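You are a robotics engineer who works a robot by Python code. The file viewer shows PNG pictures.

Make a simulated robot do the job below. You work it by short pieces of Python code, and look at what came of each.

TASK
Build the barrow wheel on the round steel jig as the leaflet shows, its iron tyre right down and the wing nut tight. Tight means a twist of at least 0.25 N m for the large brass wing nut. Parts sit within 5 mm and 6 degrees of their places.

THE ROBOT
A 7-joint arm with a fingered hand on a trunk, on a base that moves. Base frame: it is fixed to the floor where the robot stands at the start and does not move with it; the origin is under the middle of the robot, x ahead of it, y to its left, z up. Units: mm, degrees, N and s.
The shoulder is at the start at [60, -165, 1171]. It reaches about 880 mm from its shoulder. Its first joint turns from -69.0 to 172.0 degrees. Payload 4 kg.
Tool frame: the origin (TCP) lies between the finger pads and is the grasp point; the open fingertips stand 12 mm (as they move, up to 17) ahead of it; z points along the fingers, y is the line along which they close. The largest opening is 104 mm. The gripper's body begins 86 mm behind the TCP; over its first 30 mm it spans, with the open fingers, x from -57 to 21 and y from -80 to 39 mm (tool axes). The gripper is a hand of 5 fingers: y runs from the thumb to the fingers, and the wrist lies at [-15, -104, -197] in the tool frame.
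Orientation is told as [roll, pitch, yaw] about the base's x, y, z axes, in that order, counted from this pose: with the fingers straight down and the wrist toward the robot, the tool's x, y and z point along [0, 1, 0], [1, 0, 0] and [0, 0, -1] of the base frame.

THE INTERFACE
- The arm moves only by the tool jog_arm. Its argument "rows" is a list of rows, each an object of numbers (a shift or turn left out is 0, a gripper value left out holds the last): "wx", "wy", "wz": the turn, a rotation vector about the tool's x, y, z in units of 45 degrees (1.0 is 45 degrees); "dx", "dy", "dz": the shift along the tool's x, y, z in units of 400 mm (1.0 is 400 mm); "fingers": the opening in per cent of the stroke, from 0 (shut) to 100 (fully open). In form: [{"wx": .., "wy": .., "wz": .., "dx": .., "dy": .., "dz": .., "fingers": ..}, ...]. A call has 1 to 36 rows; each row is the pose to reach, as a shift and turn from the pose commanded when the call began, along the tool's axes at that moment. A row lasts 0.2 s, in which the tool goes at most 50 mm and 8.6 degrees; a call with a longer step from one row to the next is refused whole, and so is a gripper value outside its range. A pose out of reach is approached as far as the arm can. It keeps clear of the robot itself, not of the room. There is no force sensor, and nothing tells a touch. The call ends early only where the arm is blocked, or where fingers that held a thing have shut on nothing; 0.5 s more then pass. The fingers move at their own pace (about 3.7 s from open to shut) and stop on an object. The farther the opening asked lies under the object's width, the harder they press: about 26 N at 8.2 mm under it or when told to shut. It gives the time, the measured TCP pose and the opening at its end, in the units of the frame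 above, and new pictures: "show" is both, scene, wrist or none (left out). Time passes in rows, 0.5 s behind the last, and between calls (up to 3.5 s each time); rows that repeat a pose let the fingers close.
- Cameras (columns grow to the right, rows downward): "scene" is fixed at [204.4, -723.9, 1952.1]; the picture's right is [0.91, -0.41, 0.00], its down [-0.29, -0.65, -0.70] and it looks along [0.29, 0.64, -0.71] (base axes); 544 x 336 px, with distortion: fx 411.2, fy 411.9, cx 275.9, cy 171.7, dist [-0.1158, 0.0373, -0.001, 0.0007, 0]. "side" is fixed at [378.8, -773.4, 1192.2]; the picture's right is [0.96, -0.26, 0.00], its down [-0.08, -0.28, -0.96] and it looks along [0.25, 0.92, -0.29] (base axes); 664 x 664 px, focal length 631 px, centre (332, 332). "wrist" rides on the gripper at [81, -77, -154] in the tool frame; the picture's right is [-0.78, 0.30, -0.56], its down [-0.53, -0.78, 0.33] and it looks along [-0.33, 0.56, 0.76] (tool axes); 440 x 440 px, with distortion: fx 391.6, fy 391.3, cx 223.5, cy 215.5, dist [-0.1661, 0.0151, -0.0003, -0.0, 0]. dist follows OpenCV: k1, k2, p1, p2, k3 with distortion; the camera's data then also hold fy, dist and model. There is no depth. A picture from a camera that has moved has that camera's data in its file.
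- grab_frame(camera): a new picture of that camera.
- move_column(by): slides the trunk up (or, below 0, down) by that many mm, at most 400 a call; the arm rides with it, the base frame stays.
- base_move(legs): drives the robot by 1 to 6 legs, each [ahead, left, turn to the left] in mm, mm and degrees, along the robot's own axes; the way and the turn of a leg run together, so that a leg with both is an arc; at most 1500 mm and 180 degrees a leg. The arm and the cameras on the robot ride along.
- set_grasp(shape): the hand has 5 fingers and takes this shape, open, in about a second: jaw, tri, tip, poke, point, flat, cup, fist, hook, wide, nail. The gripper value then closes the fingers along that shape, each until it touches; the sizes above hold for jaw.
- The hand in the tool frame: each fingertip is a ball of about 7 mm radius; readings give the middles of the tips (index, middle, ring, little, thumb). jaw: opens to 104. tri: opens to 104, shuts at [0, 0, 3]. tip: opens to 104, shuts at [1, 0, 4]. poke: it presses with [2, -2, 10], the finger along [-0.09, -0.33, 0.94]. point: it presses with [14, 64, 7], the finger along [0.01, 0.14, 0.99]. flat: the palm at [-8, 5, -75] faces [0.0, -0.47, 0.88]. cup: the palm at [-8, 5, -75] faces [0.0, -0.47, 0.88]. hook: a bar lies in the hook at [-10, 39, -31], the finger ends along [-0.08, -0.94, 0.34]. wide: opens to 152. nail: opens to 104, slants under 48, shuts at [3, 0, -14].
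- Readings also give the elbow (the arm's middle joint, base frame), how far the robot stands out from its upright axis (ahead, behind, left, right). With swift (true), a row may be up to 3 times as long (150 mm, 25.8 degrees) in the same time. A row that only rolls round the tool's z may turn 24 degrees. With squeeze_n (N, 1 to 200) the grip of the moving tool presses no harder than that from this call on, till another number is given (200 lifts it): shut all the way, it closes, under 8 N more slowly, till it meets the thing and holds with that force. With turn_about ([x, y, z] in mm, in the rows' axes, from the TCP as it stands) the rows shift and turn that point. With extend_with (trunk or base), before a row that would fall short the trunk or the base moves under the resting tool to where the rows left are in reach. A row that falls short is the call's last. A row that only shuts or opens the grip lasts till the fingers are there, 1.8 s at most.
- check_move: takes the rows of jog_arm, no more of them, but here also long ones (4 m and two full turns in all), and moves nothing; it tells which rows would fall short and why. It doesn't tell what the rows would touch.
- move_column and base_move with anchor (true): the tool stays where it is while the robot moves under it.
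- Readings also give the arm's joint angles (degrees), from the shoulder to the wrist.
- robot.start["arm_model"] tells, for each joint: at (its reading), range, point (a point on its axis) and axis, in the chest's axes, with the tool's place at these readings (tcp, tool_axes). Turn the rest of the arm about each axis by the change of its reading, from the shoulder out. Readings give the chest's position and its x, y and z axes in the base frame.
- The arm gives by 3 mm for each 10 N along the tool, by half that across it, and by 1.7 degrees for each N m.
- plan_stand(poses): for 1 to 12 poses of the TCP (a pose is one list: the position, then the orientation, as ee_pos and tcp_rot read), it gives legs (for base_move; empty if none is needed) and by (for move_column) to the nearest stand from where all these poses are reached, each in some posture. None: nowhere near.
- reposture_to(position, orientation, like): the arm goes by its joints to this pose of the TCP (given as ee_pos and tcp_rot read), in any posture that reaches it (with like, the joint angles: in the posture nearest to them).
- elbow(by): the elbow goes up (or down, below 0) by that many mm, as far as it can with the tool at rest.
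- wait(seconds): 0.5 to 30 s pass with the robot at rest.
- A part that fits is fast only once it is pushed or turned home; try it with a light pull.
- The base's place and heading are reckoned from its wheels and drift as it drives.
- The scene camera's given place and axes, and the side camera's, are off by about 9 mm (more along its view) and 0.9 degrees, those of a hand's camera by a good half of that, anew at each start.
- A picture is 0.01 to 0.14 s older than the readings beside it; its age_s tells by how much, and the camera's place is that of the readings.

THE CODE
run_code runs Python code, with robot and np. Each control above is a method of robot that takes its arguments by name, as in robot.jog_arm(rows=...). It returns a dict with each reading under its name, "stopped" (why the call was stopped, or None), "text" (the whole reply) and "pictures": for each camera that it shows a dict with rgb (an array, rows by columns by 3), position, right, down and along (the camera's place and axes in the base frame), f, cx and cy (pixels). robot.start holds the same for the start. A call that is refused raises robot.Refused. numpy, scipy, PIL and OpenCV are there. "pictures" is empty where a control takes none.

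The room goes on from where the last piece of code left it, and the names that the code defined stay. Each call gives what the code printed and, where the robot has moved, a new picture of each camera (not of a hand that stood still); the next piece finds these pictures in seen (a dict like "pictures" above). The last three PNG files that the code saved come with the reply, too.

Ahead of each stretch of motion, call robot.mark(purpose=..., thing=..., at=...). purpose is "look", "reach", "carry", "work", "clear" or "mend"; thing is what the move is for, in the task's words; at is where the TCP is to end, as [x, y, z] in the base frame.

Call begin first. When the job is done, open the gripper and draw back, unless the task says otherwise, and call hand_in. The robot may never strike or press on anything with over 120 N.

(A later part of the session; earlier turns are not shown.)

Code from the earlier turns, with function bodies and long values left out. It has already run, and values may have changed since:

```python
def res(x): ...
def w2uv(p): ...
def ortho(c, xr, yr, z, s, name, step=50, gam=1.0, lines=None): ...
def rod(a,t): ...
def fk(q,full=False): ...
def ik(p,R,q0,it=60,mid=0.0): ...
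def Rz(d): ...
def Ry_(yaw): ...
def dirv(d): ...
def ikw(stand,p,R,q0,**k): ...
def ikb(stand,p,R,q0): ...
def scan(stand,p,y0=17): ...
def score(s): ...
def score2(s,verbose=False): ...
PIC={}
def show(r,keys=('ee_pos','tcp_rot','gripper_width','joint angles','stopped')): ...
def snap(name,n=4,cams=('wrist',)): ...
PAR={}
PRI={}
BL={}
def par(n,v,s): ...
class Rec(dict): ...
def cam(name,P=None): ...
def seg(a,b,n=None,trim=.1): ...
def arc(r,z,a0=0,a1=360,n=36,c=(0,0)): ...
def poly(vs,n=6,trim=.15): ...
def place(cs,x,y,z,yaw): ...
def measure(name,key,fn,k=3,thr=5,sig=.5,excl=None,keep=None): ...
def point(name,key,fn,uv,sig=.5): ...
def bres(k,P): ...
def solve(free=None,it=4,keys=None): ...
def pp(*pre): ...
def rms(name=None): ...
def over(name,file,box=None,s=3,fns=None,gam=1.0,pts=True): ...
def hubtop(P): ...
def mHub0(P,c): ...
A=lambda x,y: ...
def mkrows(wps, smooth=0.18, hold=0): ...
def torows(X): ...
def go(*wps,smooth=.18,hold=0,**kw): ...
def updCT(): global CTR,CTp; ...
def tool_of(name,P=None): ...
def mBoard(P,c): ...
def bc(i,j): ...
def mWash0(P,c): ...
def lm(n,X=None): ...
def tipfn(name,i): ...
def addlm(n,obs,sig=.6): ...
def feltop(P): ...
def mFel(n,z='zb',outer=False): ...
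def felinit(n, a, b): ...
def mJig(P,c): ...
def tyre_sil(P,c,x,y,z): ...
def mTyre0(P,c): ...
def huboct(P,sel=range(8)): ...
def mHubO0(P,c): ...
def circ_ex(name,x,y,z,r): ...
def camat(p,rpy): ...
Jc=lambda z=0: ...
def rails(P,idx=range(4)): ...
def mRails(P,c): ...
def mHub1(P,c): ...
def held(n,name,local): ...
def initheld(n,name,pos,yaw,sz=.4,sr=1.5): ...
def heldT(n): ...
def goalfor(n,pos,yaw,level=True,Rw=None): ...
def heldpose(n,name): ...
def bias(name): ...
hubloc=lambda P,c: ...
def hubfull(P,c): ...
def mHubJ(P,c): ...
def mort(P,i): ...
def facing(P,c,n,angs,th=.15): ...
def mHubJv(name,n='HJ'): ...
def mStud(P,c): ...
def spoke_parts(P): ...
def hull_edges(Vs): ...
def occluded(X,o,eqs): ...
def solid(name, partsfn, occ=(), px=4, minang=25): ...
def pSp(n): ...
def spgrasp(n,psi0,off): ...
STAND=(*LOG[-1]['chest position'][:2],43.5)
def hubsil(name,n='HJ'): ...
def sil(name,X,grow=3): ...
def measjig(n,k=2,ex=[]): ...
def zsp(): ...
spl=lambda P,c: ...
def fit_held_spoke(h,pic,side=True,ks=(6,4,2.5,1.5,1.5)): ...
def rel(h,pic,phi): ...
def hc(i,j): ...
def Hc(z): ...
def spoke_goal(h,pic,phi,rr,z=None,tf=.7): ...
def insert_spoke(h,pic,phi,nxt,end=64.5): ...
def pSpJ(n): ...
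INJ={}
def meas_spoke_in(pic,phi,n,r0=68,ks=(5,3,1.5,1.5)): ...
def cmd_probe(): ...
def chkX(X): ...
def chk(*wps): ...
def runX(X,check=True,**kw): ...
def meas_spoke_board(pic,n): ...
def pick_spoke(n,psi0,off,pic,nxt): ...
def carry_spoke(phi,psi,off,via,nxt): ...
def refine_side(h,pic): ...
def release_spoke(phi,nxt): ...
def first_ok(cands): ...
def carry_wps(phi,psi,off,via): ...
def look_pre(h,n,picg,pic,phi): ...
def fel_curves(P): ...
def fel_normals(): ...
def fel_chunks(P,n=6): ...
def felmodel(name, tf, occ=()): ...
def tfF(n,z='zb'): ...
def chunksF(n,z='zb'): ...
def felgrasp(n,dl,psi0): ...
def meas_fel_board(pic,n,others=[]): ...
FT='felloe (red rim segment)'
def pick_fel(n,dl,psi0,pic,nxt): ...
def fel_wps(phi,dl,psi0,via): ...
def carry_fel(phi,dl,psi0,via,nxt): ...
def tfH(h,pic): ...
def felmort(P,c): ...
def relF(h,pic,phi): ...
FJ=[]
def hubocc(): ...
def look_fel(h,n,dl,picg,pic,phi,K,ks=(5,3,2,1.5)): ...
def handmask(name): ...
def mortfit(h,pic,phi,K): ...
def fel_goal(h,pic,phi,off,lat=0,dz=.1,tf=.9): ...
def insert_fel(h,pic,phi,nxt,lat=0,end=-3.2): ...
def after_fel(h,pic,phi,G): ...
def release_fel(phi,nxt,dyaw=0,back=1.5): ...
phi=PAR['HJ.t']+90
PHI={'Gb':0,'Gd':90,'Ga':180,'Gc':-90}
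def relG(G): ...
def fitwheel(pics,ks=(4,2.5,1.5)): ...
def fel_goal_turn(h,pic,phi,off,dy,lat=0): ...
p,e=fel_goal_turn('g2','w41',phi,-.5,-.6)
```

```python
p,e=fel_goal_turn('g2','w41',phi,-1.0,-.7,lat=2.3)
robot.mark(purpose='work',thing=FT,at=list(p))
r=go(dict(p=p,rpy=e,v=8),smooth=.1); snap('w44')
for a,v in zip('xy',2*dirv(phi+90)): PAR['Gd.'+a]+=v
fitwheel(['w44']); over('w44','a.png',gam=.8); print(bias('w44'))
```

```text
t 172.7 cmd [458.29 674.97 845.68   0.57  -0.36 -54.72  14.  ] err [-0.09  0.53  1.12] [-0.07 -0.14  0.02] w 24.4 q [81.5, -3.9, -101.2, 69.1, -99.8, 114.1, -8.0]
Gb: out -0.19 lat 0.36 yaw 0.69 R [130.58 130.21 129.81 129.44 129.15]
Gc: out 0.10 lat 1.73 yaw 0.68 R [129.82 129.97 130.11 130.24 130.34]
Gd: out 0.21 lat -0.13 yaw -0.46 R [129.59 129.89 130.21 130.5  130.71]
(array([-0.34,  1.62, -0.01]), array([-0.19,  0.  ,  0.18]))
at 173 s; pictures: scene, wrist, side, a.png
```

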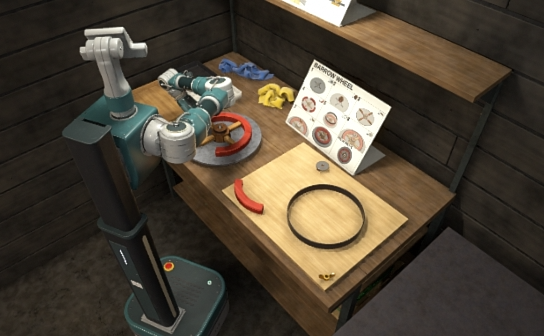

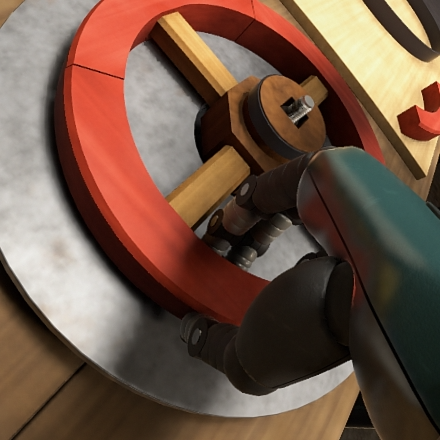

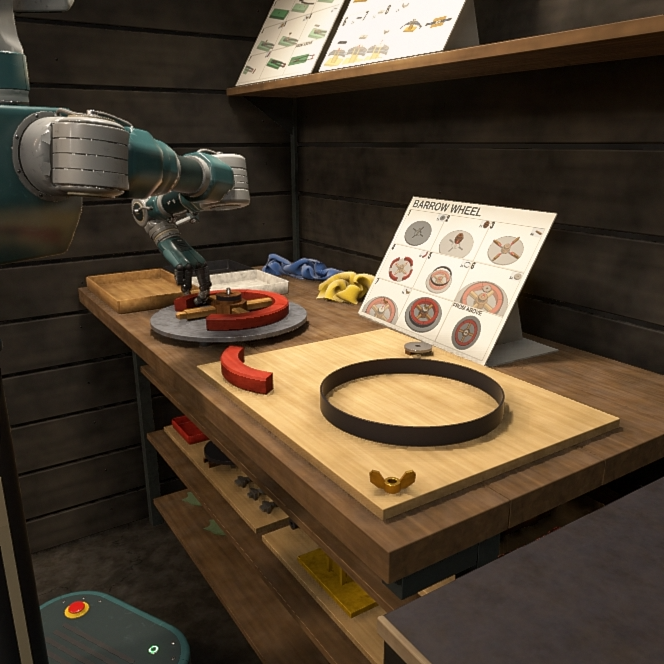

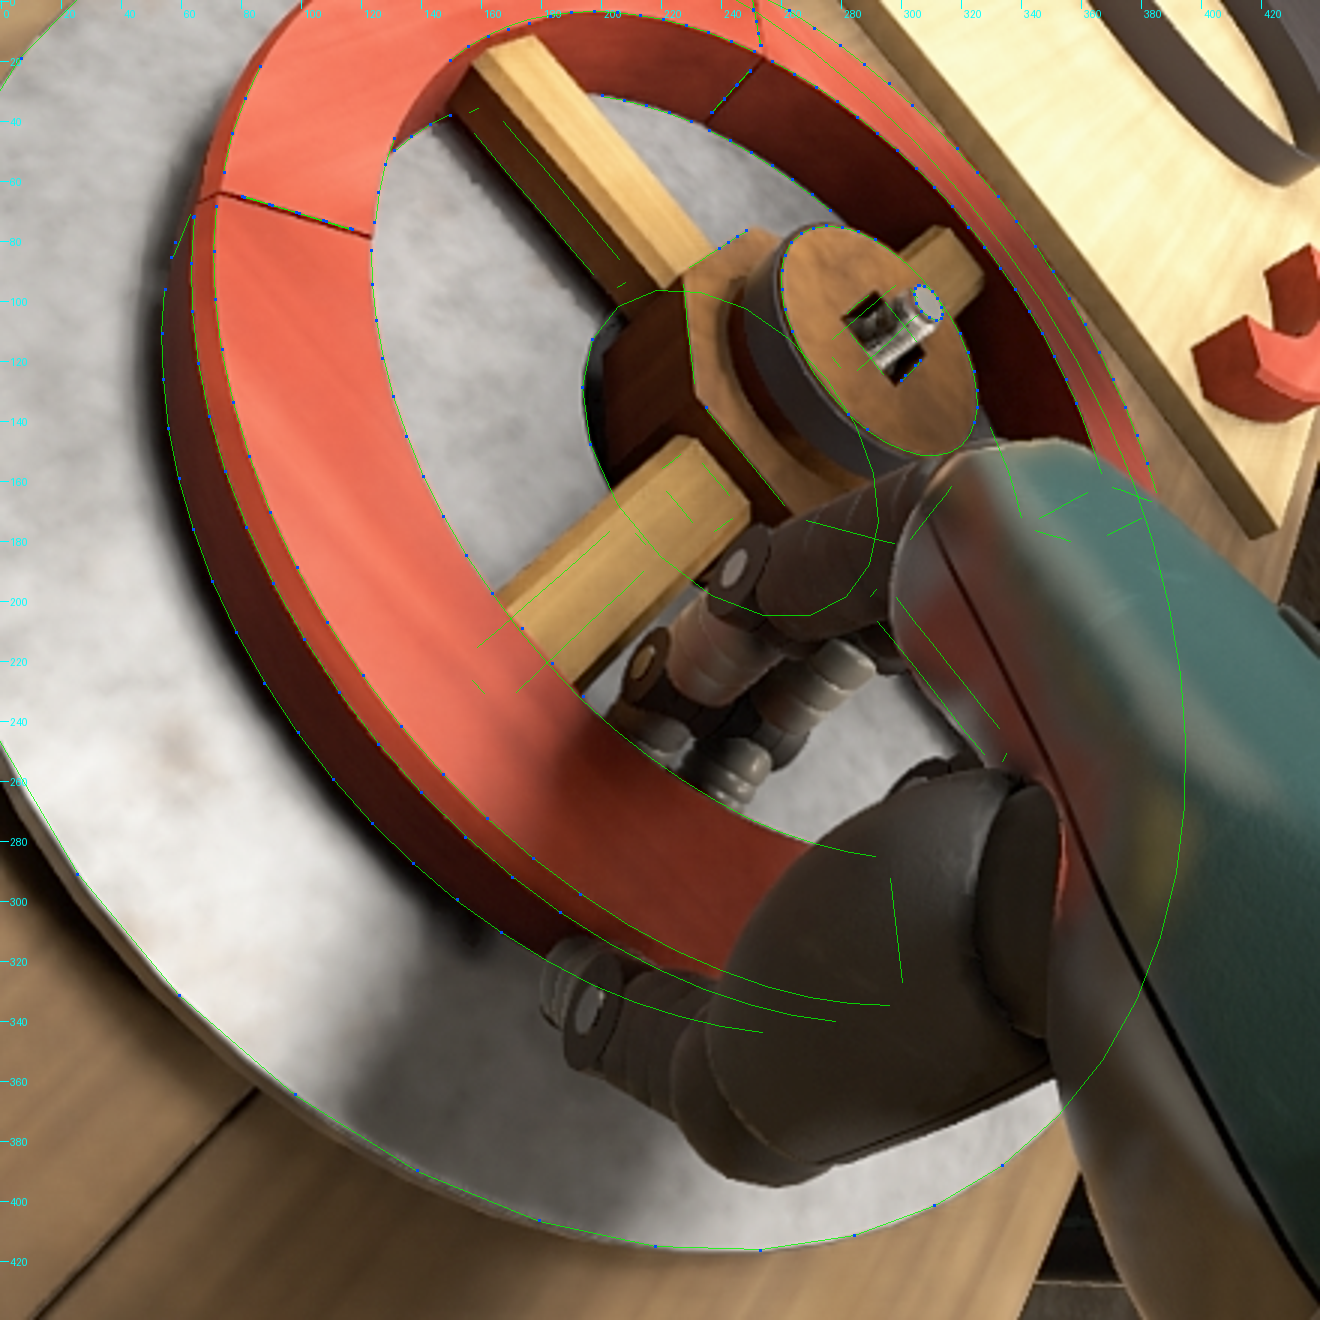

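```python
phiA=PAR['HJ.t']+180
rel_w=[dict(f=37,fv=70),dict(t=.5),dict(z=872,v=100),dict(p=[450,655,884],v=100)]
print(chk(*rel_w))
for dl in (-15,15):
    g,psi=felgrasp('F1',dl,-170); print(dl,g,psi)
    for v in ([dict(p=[430,540,895],yaw=-90,f=40),dict(p=[450,380,890],yaw=-150)],[dict(p=[430,540,895],yaw=-130,f=40),dict(p=[450,380,890],yaw=psi)],[dict(p=[430,540,895],yaw=-75,f=40),dict(p=[500,400,885],yaw=-130)]):
        w=v+[dict(p=g+[0,25,52],rpy=[0,0,psi]),dict(p=g+[0,0,36],v=100)]
        print('  ',chkX(mkrows(rel_w+w+[dict(p=g,v=60)]+fel_wps(phiA,dl,-170,[])))[1][:250])
    for z in (1171,1250,1300): print(z,ikb((*STAND,z),g,Ry_(psi),[120,70,-130,120,-60,60,60]),ikb((*STAND,z),g,Ry_(psi),[70,70,-90,120,-60,90,60]))
```

```text
every row is in reach
True
-15 [482.26 243.07 832.62] -185.32082677810843
   every row is in reach
   every row is in reach
   every row is in reach
1171 (array([  6.4 ,  93.6 , -38.83, 127.77, -67.78,  68.58,  72.24]), np.float64(0.010455469774972815)) (array([  6.4 ,  93.6 , -38.83, 127.77, -67.78,  68.58,  72.24]), np.float64(0.010455688083860555))
1250 (array([ 19.88,  83.84, -60.96, 119.36, -76.73,  65.18,  70.17]), np.float64(0.005066154149623155)) (array([ 19.89,  83.84, -60.96, 119.36, -76.73,  65.18,  70.17]), np.float64(0.005066243221475875))
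1300 (array([ 19.88,  78.14, -65.74, 112.55, -79.97,  62.41,  67.58]), np.float64(0.0027434605137227805)) (array([ 19.88,  78.14, -65.74, 112.55, -79.97,  62.41,  67.58]), np.float64(0.002743451752610068))
15 [492.16 185.05 832.62] -155.32082677810843
   every row is in reach
   every row is in reach
   every row is in reach
1171 (array([ -9.41,  98.37, -26.81, 129.13, -74.94,  78.52,  48.87]), np.float64(0.03935199974542322)) (array([-12.51,  99.38, -24.36, 129.13, -74.39,  77.38,  48.55]), np.float64(0.011055103326252933))
1250 (array([ 24.26,  85.22, -67.08, 120.62, -86.26,  78.63,  48.9 ]), np.float64(0.0063578327276684506)) (array([ 24.26,  85.22, -67.09, 120.62, -86.26,  78.63,  48.9 ]), np.float64(0.006357664927624728))
1300 (array([ 25.7 ,  79.58, -73.76, 113.75, -89.8 ,  74.81,  47.24]), np.float64(0.003998722761080156)) (array([ 25.69,  79.58, -73.76, 113.75, -89.8 ,  74.81,  47.24]), np.float64(0.0039983780675453525))
at 173 s; pictures: scene, wrist, side
```

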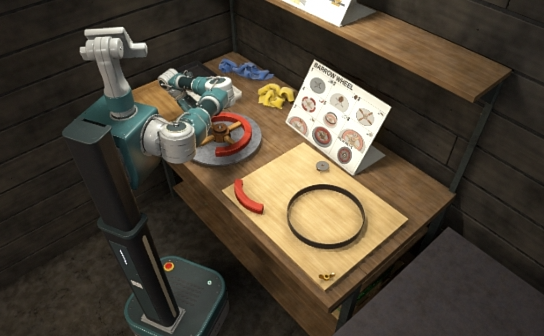

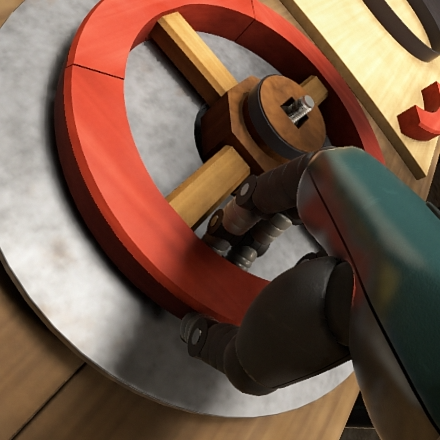

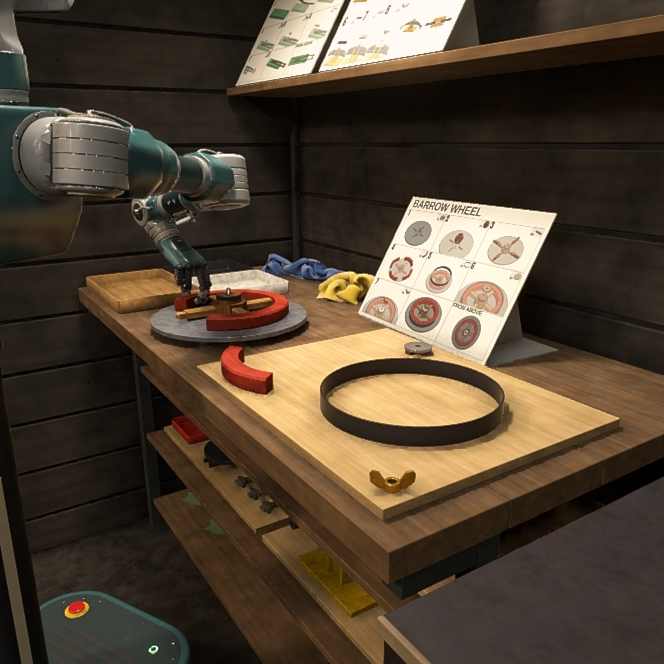

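```python
robot.mark(purpose='clear',thing=FT,at=[450,655,884])
r=go(*rel_w,smooth=.12); snap('w45',cams=('wrist','side'))
dl=-15; phi=phiA; g,psi=felgrasp('F1',dl,-170)
robot.mark(purpose='reach',thing=FT,at=list(g))
r=go(dict(p=[430,540,895],yaw=-95,f=40),dict(p=[450,380,890],yaw=-150),dict(p=g+[0,25,52],rpy=[0,0,psi]),dict(p=g+[0,0,38],v=100))
snap('w46',cams=('wrist','side')); meas_fel_board('w46','F1')
fitwheel(['w45']); over('w45','a.png',gam=.8)
```

```text
t 175.6 cmd [450.   655.   884.     0.57  -0.36 -54.72  37.  ] err [ 0.7  1.6 -0.2] [-0.07 -0.14  0.02] w 38.1 q [87.6, -1.2, -103.0, 77.5, -91.9, 114.2, -2.9]
t 180.8 cmd [ 482.26  243.07  870.62    0.      0.   -185.32   40.  ] err [1.44 2.23 1.68] [-0.1  -0.2   0.22] w 41.9 q [82.5, 94.5, -104.5, 131.1, -66.6, 78.2, 77.7]
F1.x=482.09(0.05)  F1.y=213.20(0.09)  F1.t=-170.32(0.06)
(array([2.66, 1.62, 1.08]), array([-0.14, -0.11,  0.1 ]))
Gb: out -0.17 lat 0.37 yaw 0.58 R [130.44 130.14 129.83 129.53 129.31]
Gc: out -0.01 lat 1.70 yaw 0.75 R [129.87 129.93 130.   130.07 130.13]
Gd: out 0.27 lat -0.01 yaw -0.81 R [129.04 129.62 130.26 130.86 131.33]
at 181 s; pictures: scene, wrist, side, b.png, a.png
```

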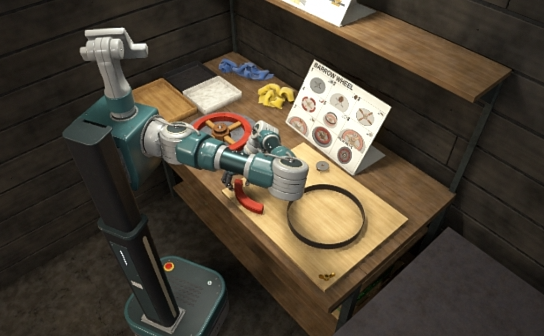

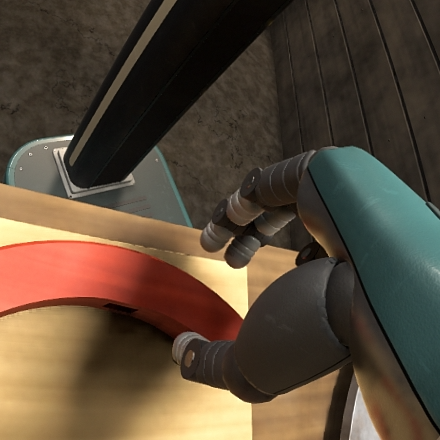

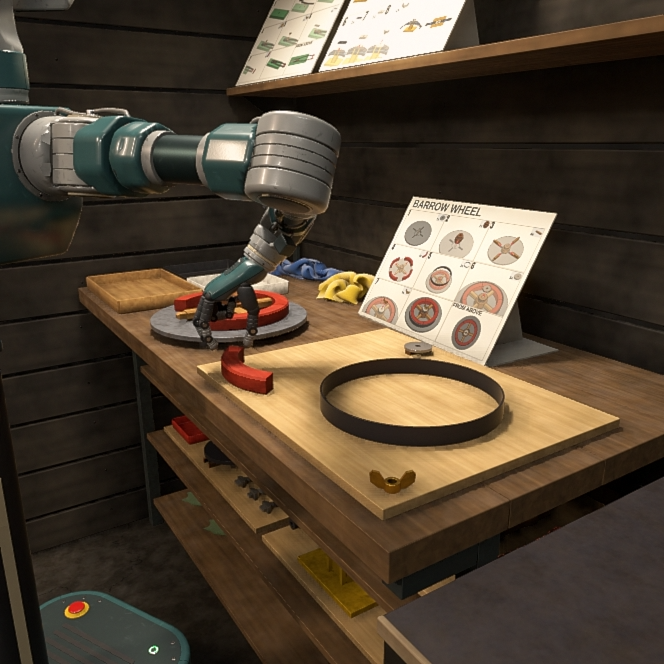

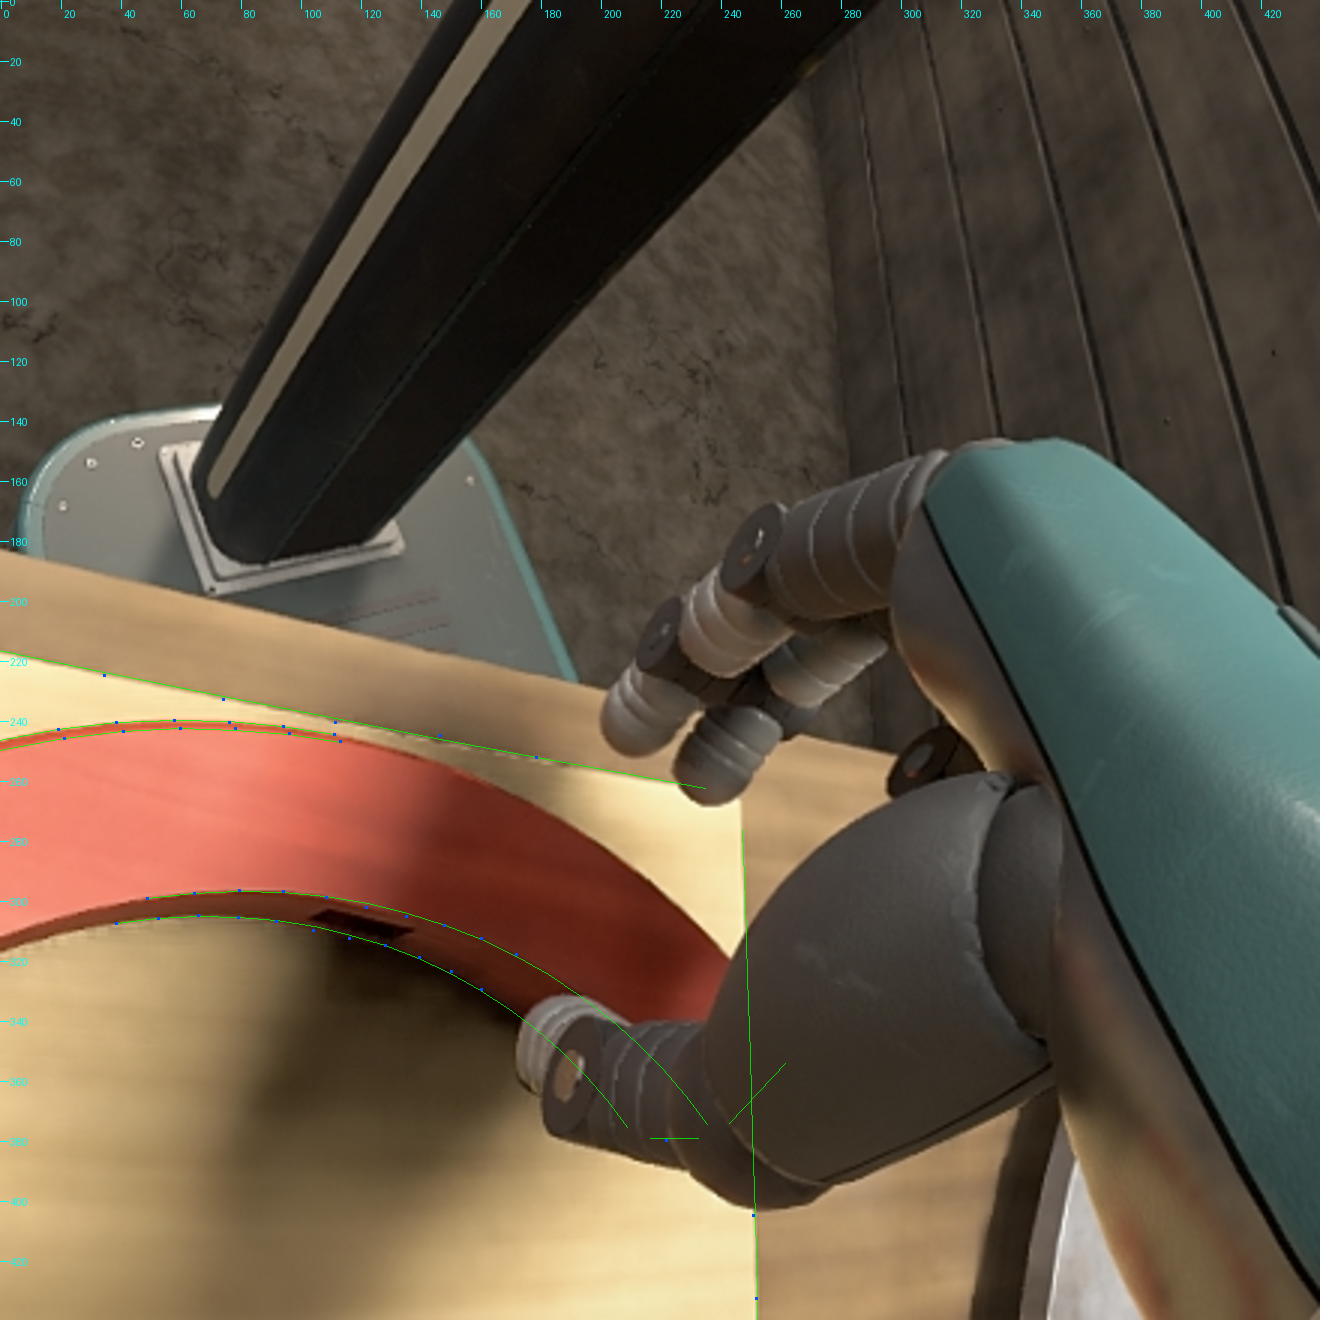

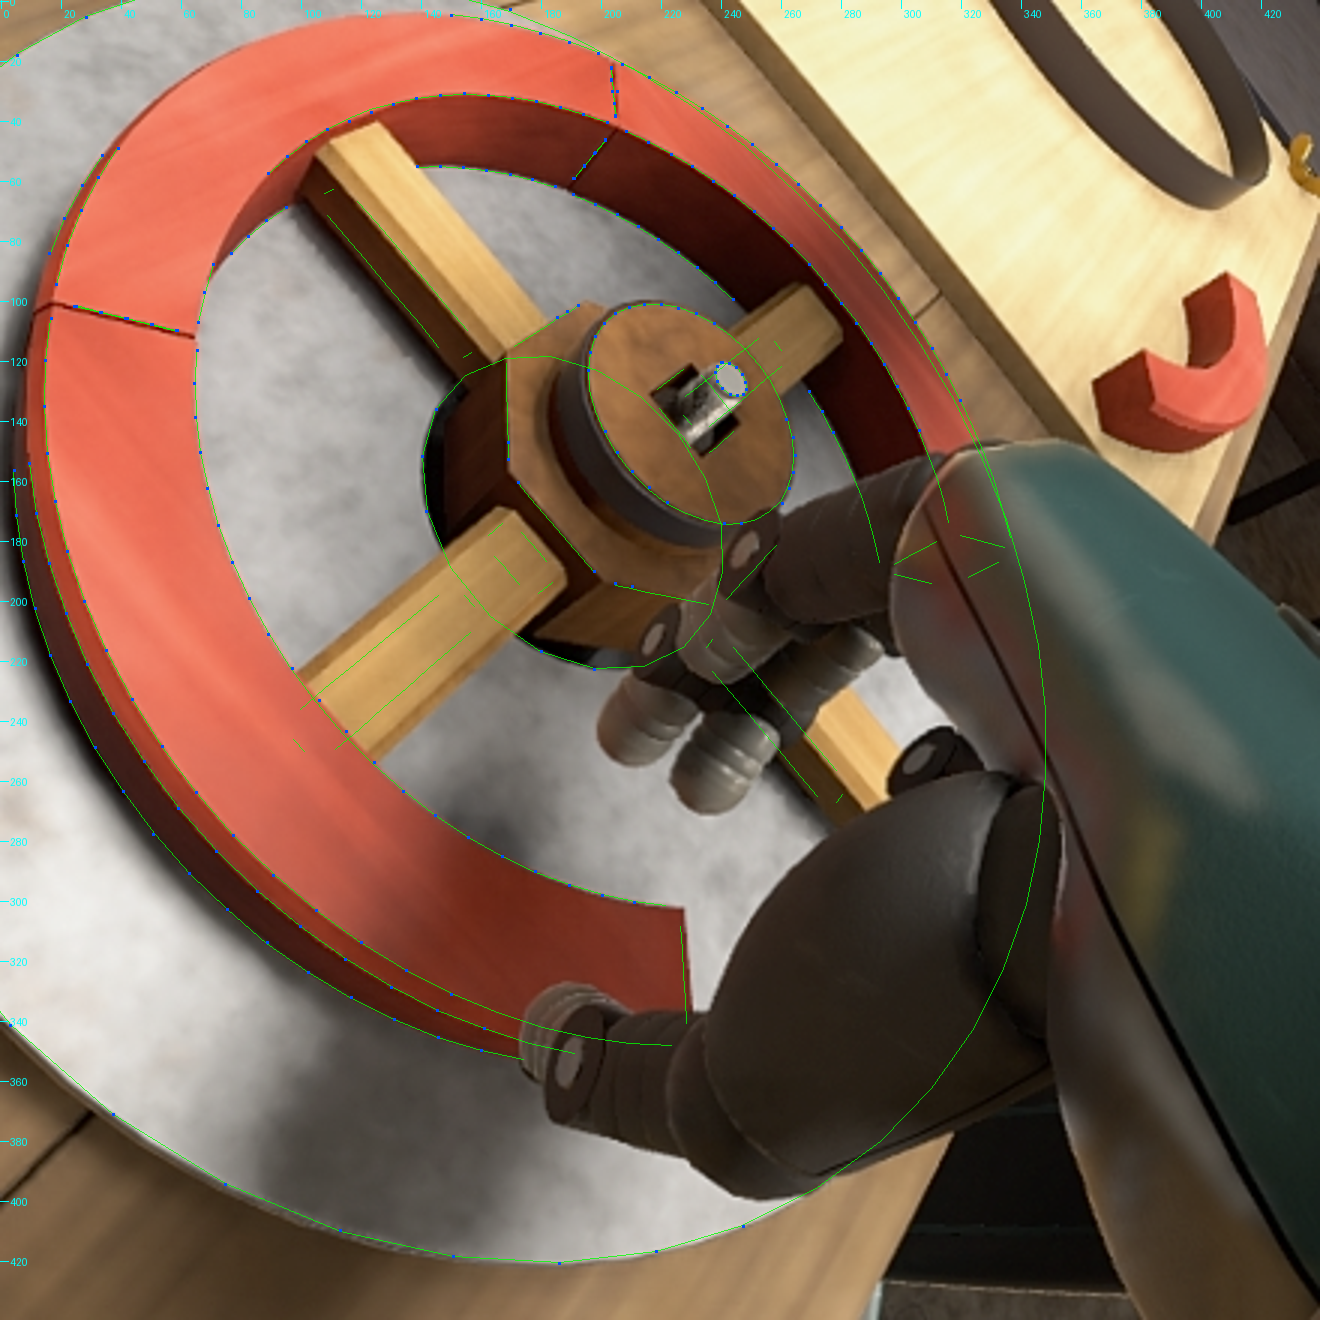

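```python
r=pick_fel('F1',dl,-170,'w46','w47')
if 21<r['gripper_width']<32:
    r=carry_fel(phi,dl,-170,[dict(p=[420,380,890],v=180)],'w48'); look_fel('g1','F1',dl,'w47','w48',phi,'Ka'); mortfit('g1','w48',phi,'Ka'); over('w48','a.png',gam=.7)
```

```text
t 184.3 cmd [ 479.58  241.46  831.54    0.1     0.08 -185.39   14.  ] err [-0.98  1.94 -0.04] [0.   0.02 0.19] w 26.2 q [77.8, 91.8, -108.0, 129.0, -70.9, 71.6, 75.8]
[[8.3, 19.8, 3.0], [-8.3, 21.1, 3.9], [-25.0, -4.8, -64.6], [-36.8, -5.1, -69.5], [1.4, -17.2, 2.5]]
t 188.3 cmd [ 387.34  571.24  847.5     0.1     0.08 -178.8    14.  ] err [-0.34  0.16 -0.4 ] [ 0.   -0.38 -0.2 ] w 24.9 q [79.9, 29.4, -99.3, 101.9, -65.2, 64.4, 104.6]
g1.x=0.38(0.00)  g1.y=1.04(0.00)  g1.z=-1.15(0.00)  g1.rx=-0.11(0.00)  g1.ry=-0.27(0.00)  g1.rz=14.99(0.00)
Ka.r=68.24(0.20)  Ka.l=0.28(0.26)  Ka.t=195.81(0.13)  Ka.z=14.19(0.22)  g1.x=1.21(0.19)  g1.y=0.29(0.36)  g1.z=-1.13(0.46)  g1.rx=0.81(0.34)  g1.ry=-2.89(0.33)  g1.rz=13.99(0.22)
(array([1.11, 0.55, 0.12]), array([-0.07, -0.24, -0.08])) (array([26.44,  0.39,  7.12]), array([ 0.8 , -3.06, -1.09]))
Ka.r=68.26(0.20)  Ka.l=0.26(0.26)  Ka.t=195.79(0.13)  Ka.z=14.20(0.22)  g1.x=0.94(0.16)  g1.y=0.87(0.27)  g1.z=-1.36(0.44)  g1.rx=1.00(0.34)  g1.ry=-3.44(0.31)  g1.rz=13.93(0.19)
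(array([26.51,  1.02,  7.06]), array([ 1.  , -3.61, -1.16]))
at 188 s; pictures: scene, wrist, side, b.png, a.png
```

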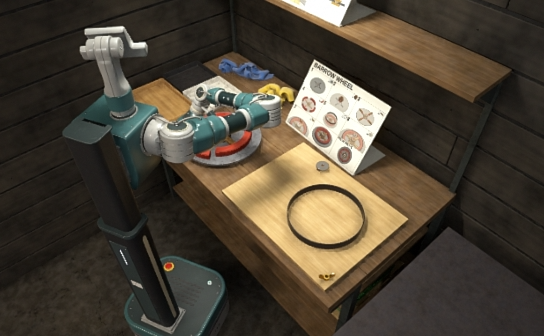

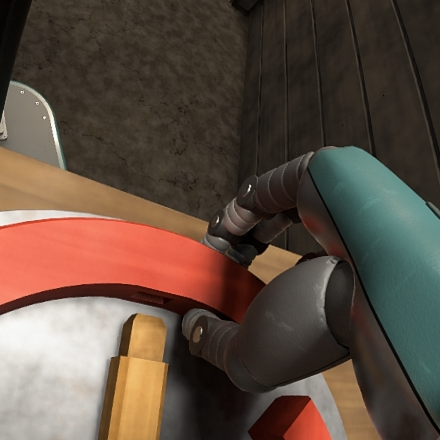

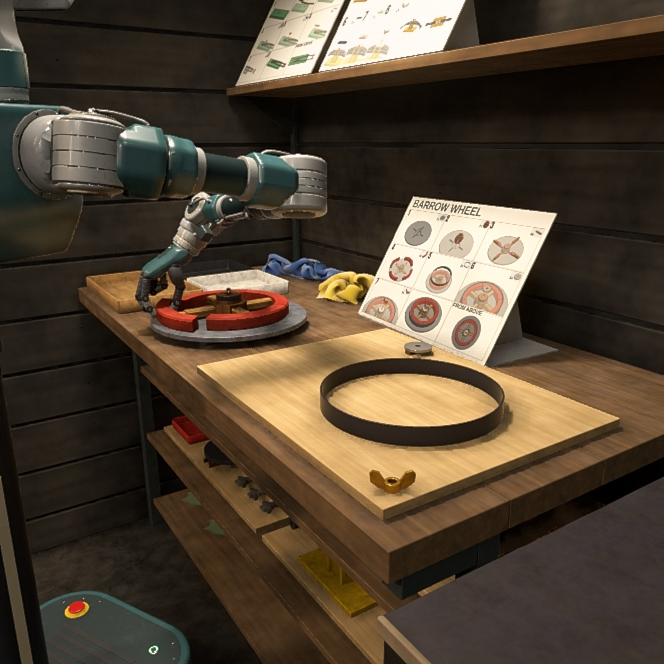

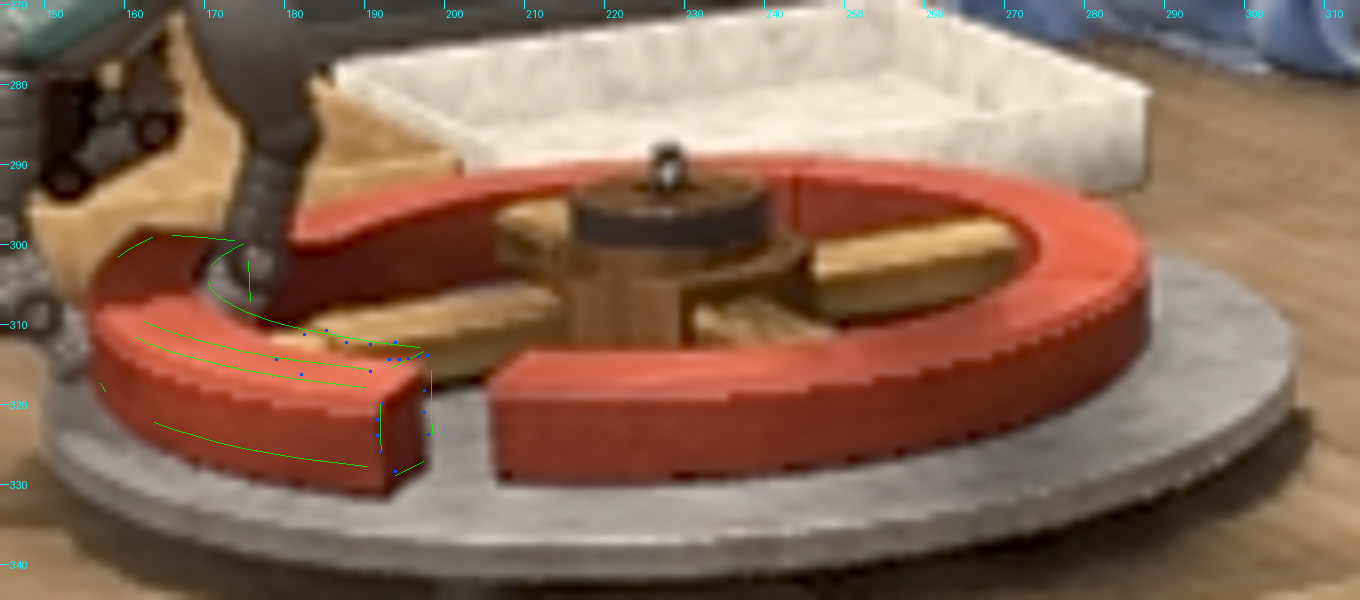

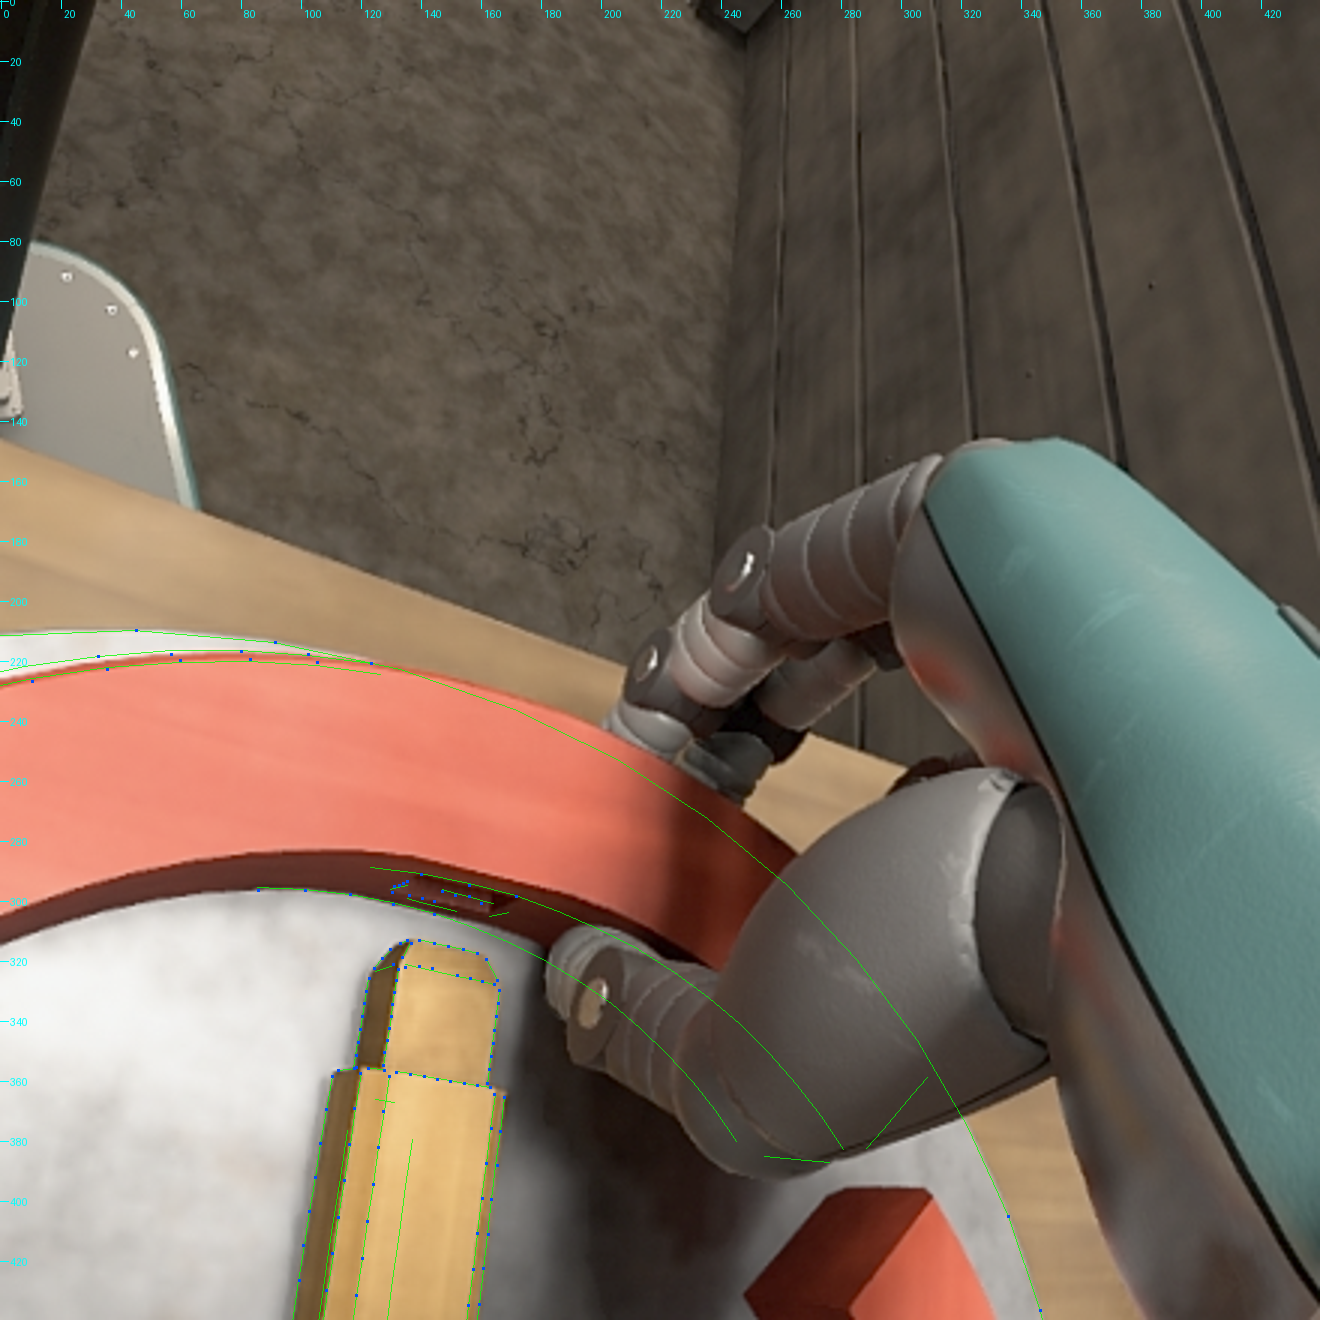

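```python
def refit_fel(h,pic,phi,K,init):
    for a,v,s in zip(['x','y','z','rx','ry','rz'],init,[2,2,1.2,1.5,1.5,2]): par(f'{h}.{a}',v,s)
    for k in list(BL):
        if k[1].startswith(h): del BL[k]
    sp=sum([pSpJ(m)(PAR,None) for m in INJ.values()],[]); oth=sum([chunksF(G,'zj') for G in FJ],[])
    p,R=tool_of(pic); tp=np.array(PIC[pic]['state']['fingertips'])[[0,1,4]]@R.T+p
    for k in (4,3,2,1.5):
        measure(pic,h,felmodel(pic,tfH(h,pic),sp+oth),k=k,thr=4,sig=.5 if k<3 else 1.5)
        measure(pic+'_side',h,felmodel(pic+'_side',tfH(h,pic),sp+oth+hubocc()),k=1.25,thr=8,sig=.5,excl=[sil(pic+'_side',np.r_[tp,tp+[0,0,60]],5)])
        if k<3: measure(pic,h+'m',tfH(h,pic)(lambda P,c:poly([(-14.45,8.3,20.4),(-14.45,-8.3,20.4),(-14.45,-8.3,7.6),(-14.45,8.3,7.6)],5,.25)),k=k+.5,thr=2)
        solve([h]+([pic+':',K] if k<3 else []),it=3)
    pp(h,K); print(bias(pic),relF(h,pic,phi)); over(pic,'a.png',(0,190,300,440),4,gam=.75); over(pic+'_side','b.png',(145,270,315,345),8,gam=.7)
refit_fel('g1','w48',phi,'Ka',[2.5,0,-2.2,-1.9,.5,13.9])
```

```text
Ka.r=68.11(0.19)  Ka.l=0.37(0.26)  Ka.t=195.88(0.13)  Ka.z=14.18(0.22)  g1.x=3.53(0.16)  g1.y=-0.08(0.19)  g1.z=-3.02(0.55)  g1.rx=-2.40(0.32)  g1.ry=1.07(0.22)  g1.rz=14.40(0.11)
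(array([1.28, 0.32, 0.15]), array([-0.08, -0.23, -0.03])) (array([27.2 , -1.12,  3.34]), array([-2.42,  0.92, -0.63]))
at 188 s; pictures: a.png, b.png
```

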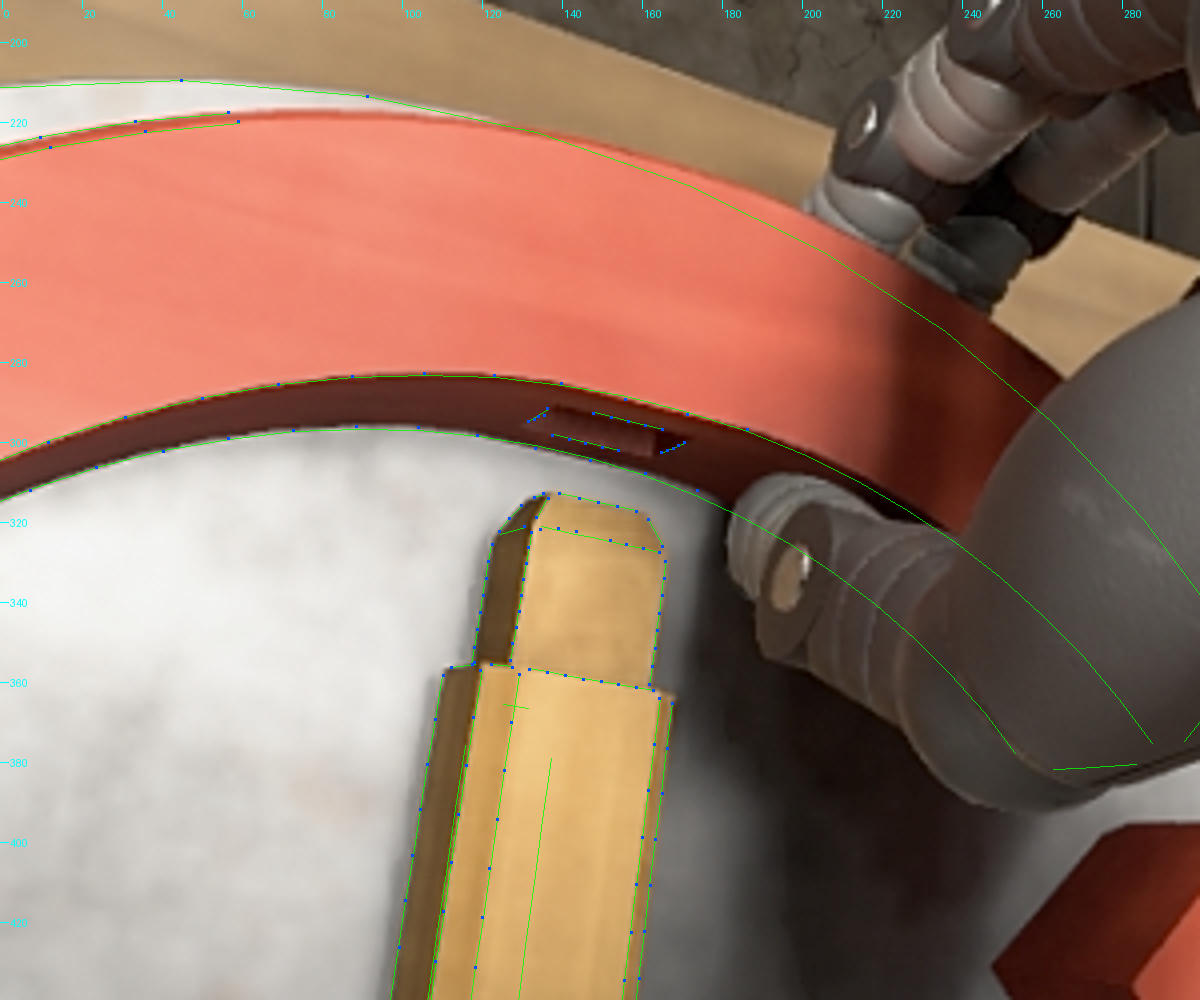

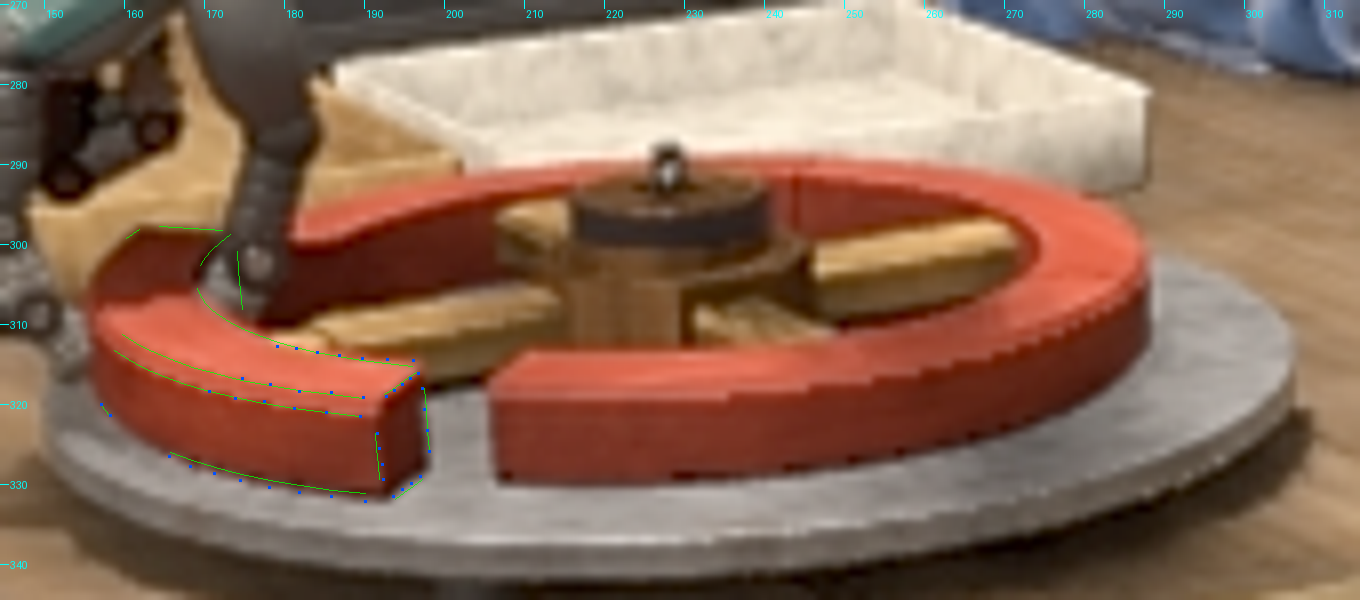

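```python
r=insert_fel('g1','w48',phi,'w49',lat=.2,end=-2.0); after_fel('g1','w49',phi,'Ga'); print(relG('Ga'))
```

```text
t 191.4 cmd [ 415.46  579.12  842.95    2.41   -0.17 -178.2    14.  ] err [0.54 1.08 1.55] [-0.31 -0.03 -0.2 ] w 24.9 q [79.6, 28.3, -98.8, 95.0, -62.6, 69.2, 99.9]
[[8.7, 21.1, 4.0], [-8.3, 21.1, 3.9], [-24.6, -4.4, -66.1], [-36.0, -5.4, -71.5], [1.4, -17.2, 2.5]]
g1b.x=3.63(0.22)  g1b.y=-0.09(0.47)  g1b.z=-2.73(0.47)  g1b.rx=-2.30(0.61)  g1b.ry=2.92(0.32)  g1b.rz=14.61(0.28)
(array([0.7 , 1.48, 0.01]), array([-0.39, -0.12, -0.11])) [-2.35 -1.44 -0.09] [-0.42  2.13  0.2 ]
Ga: out -2.35 lat -1.23 yaw 0.31 R [129.66 128.55 127.65 127.12 127.04]
at 191 s; pictures: scene, wrist, side, a.png, b.png
```

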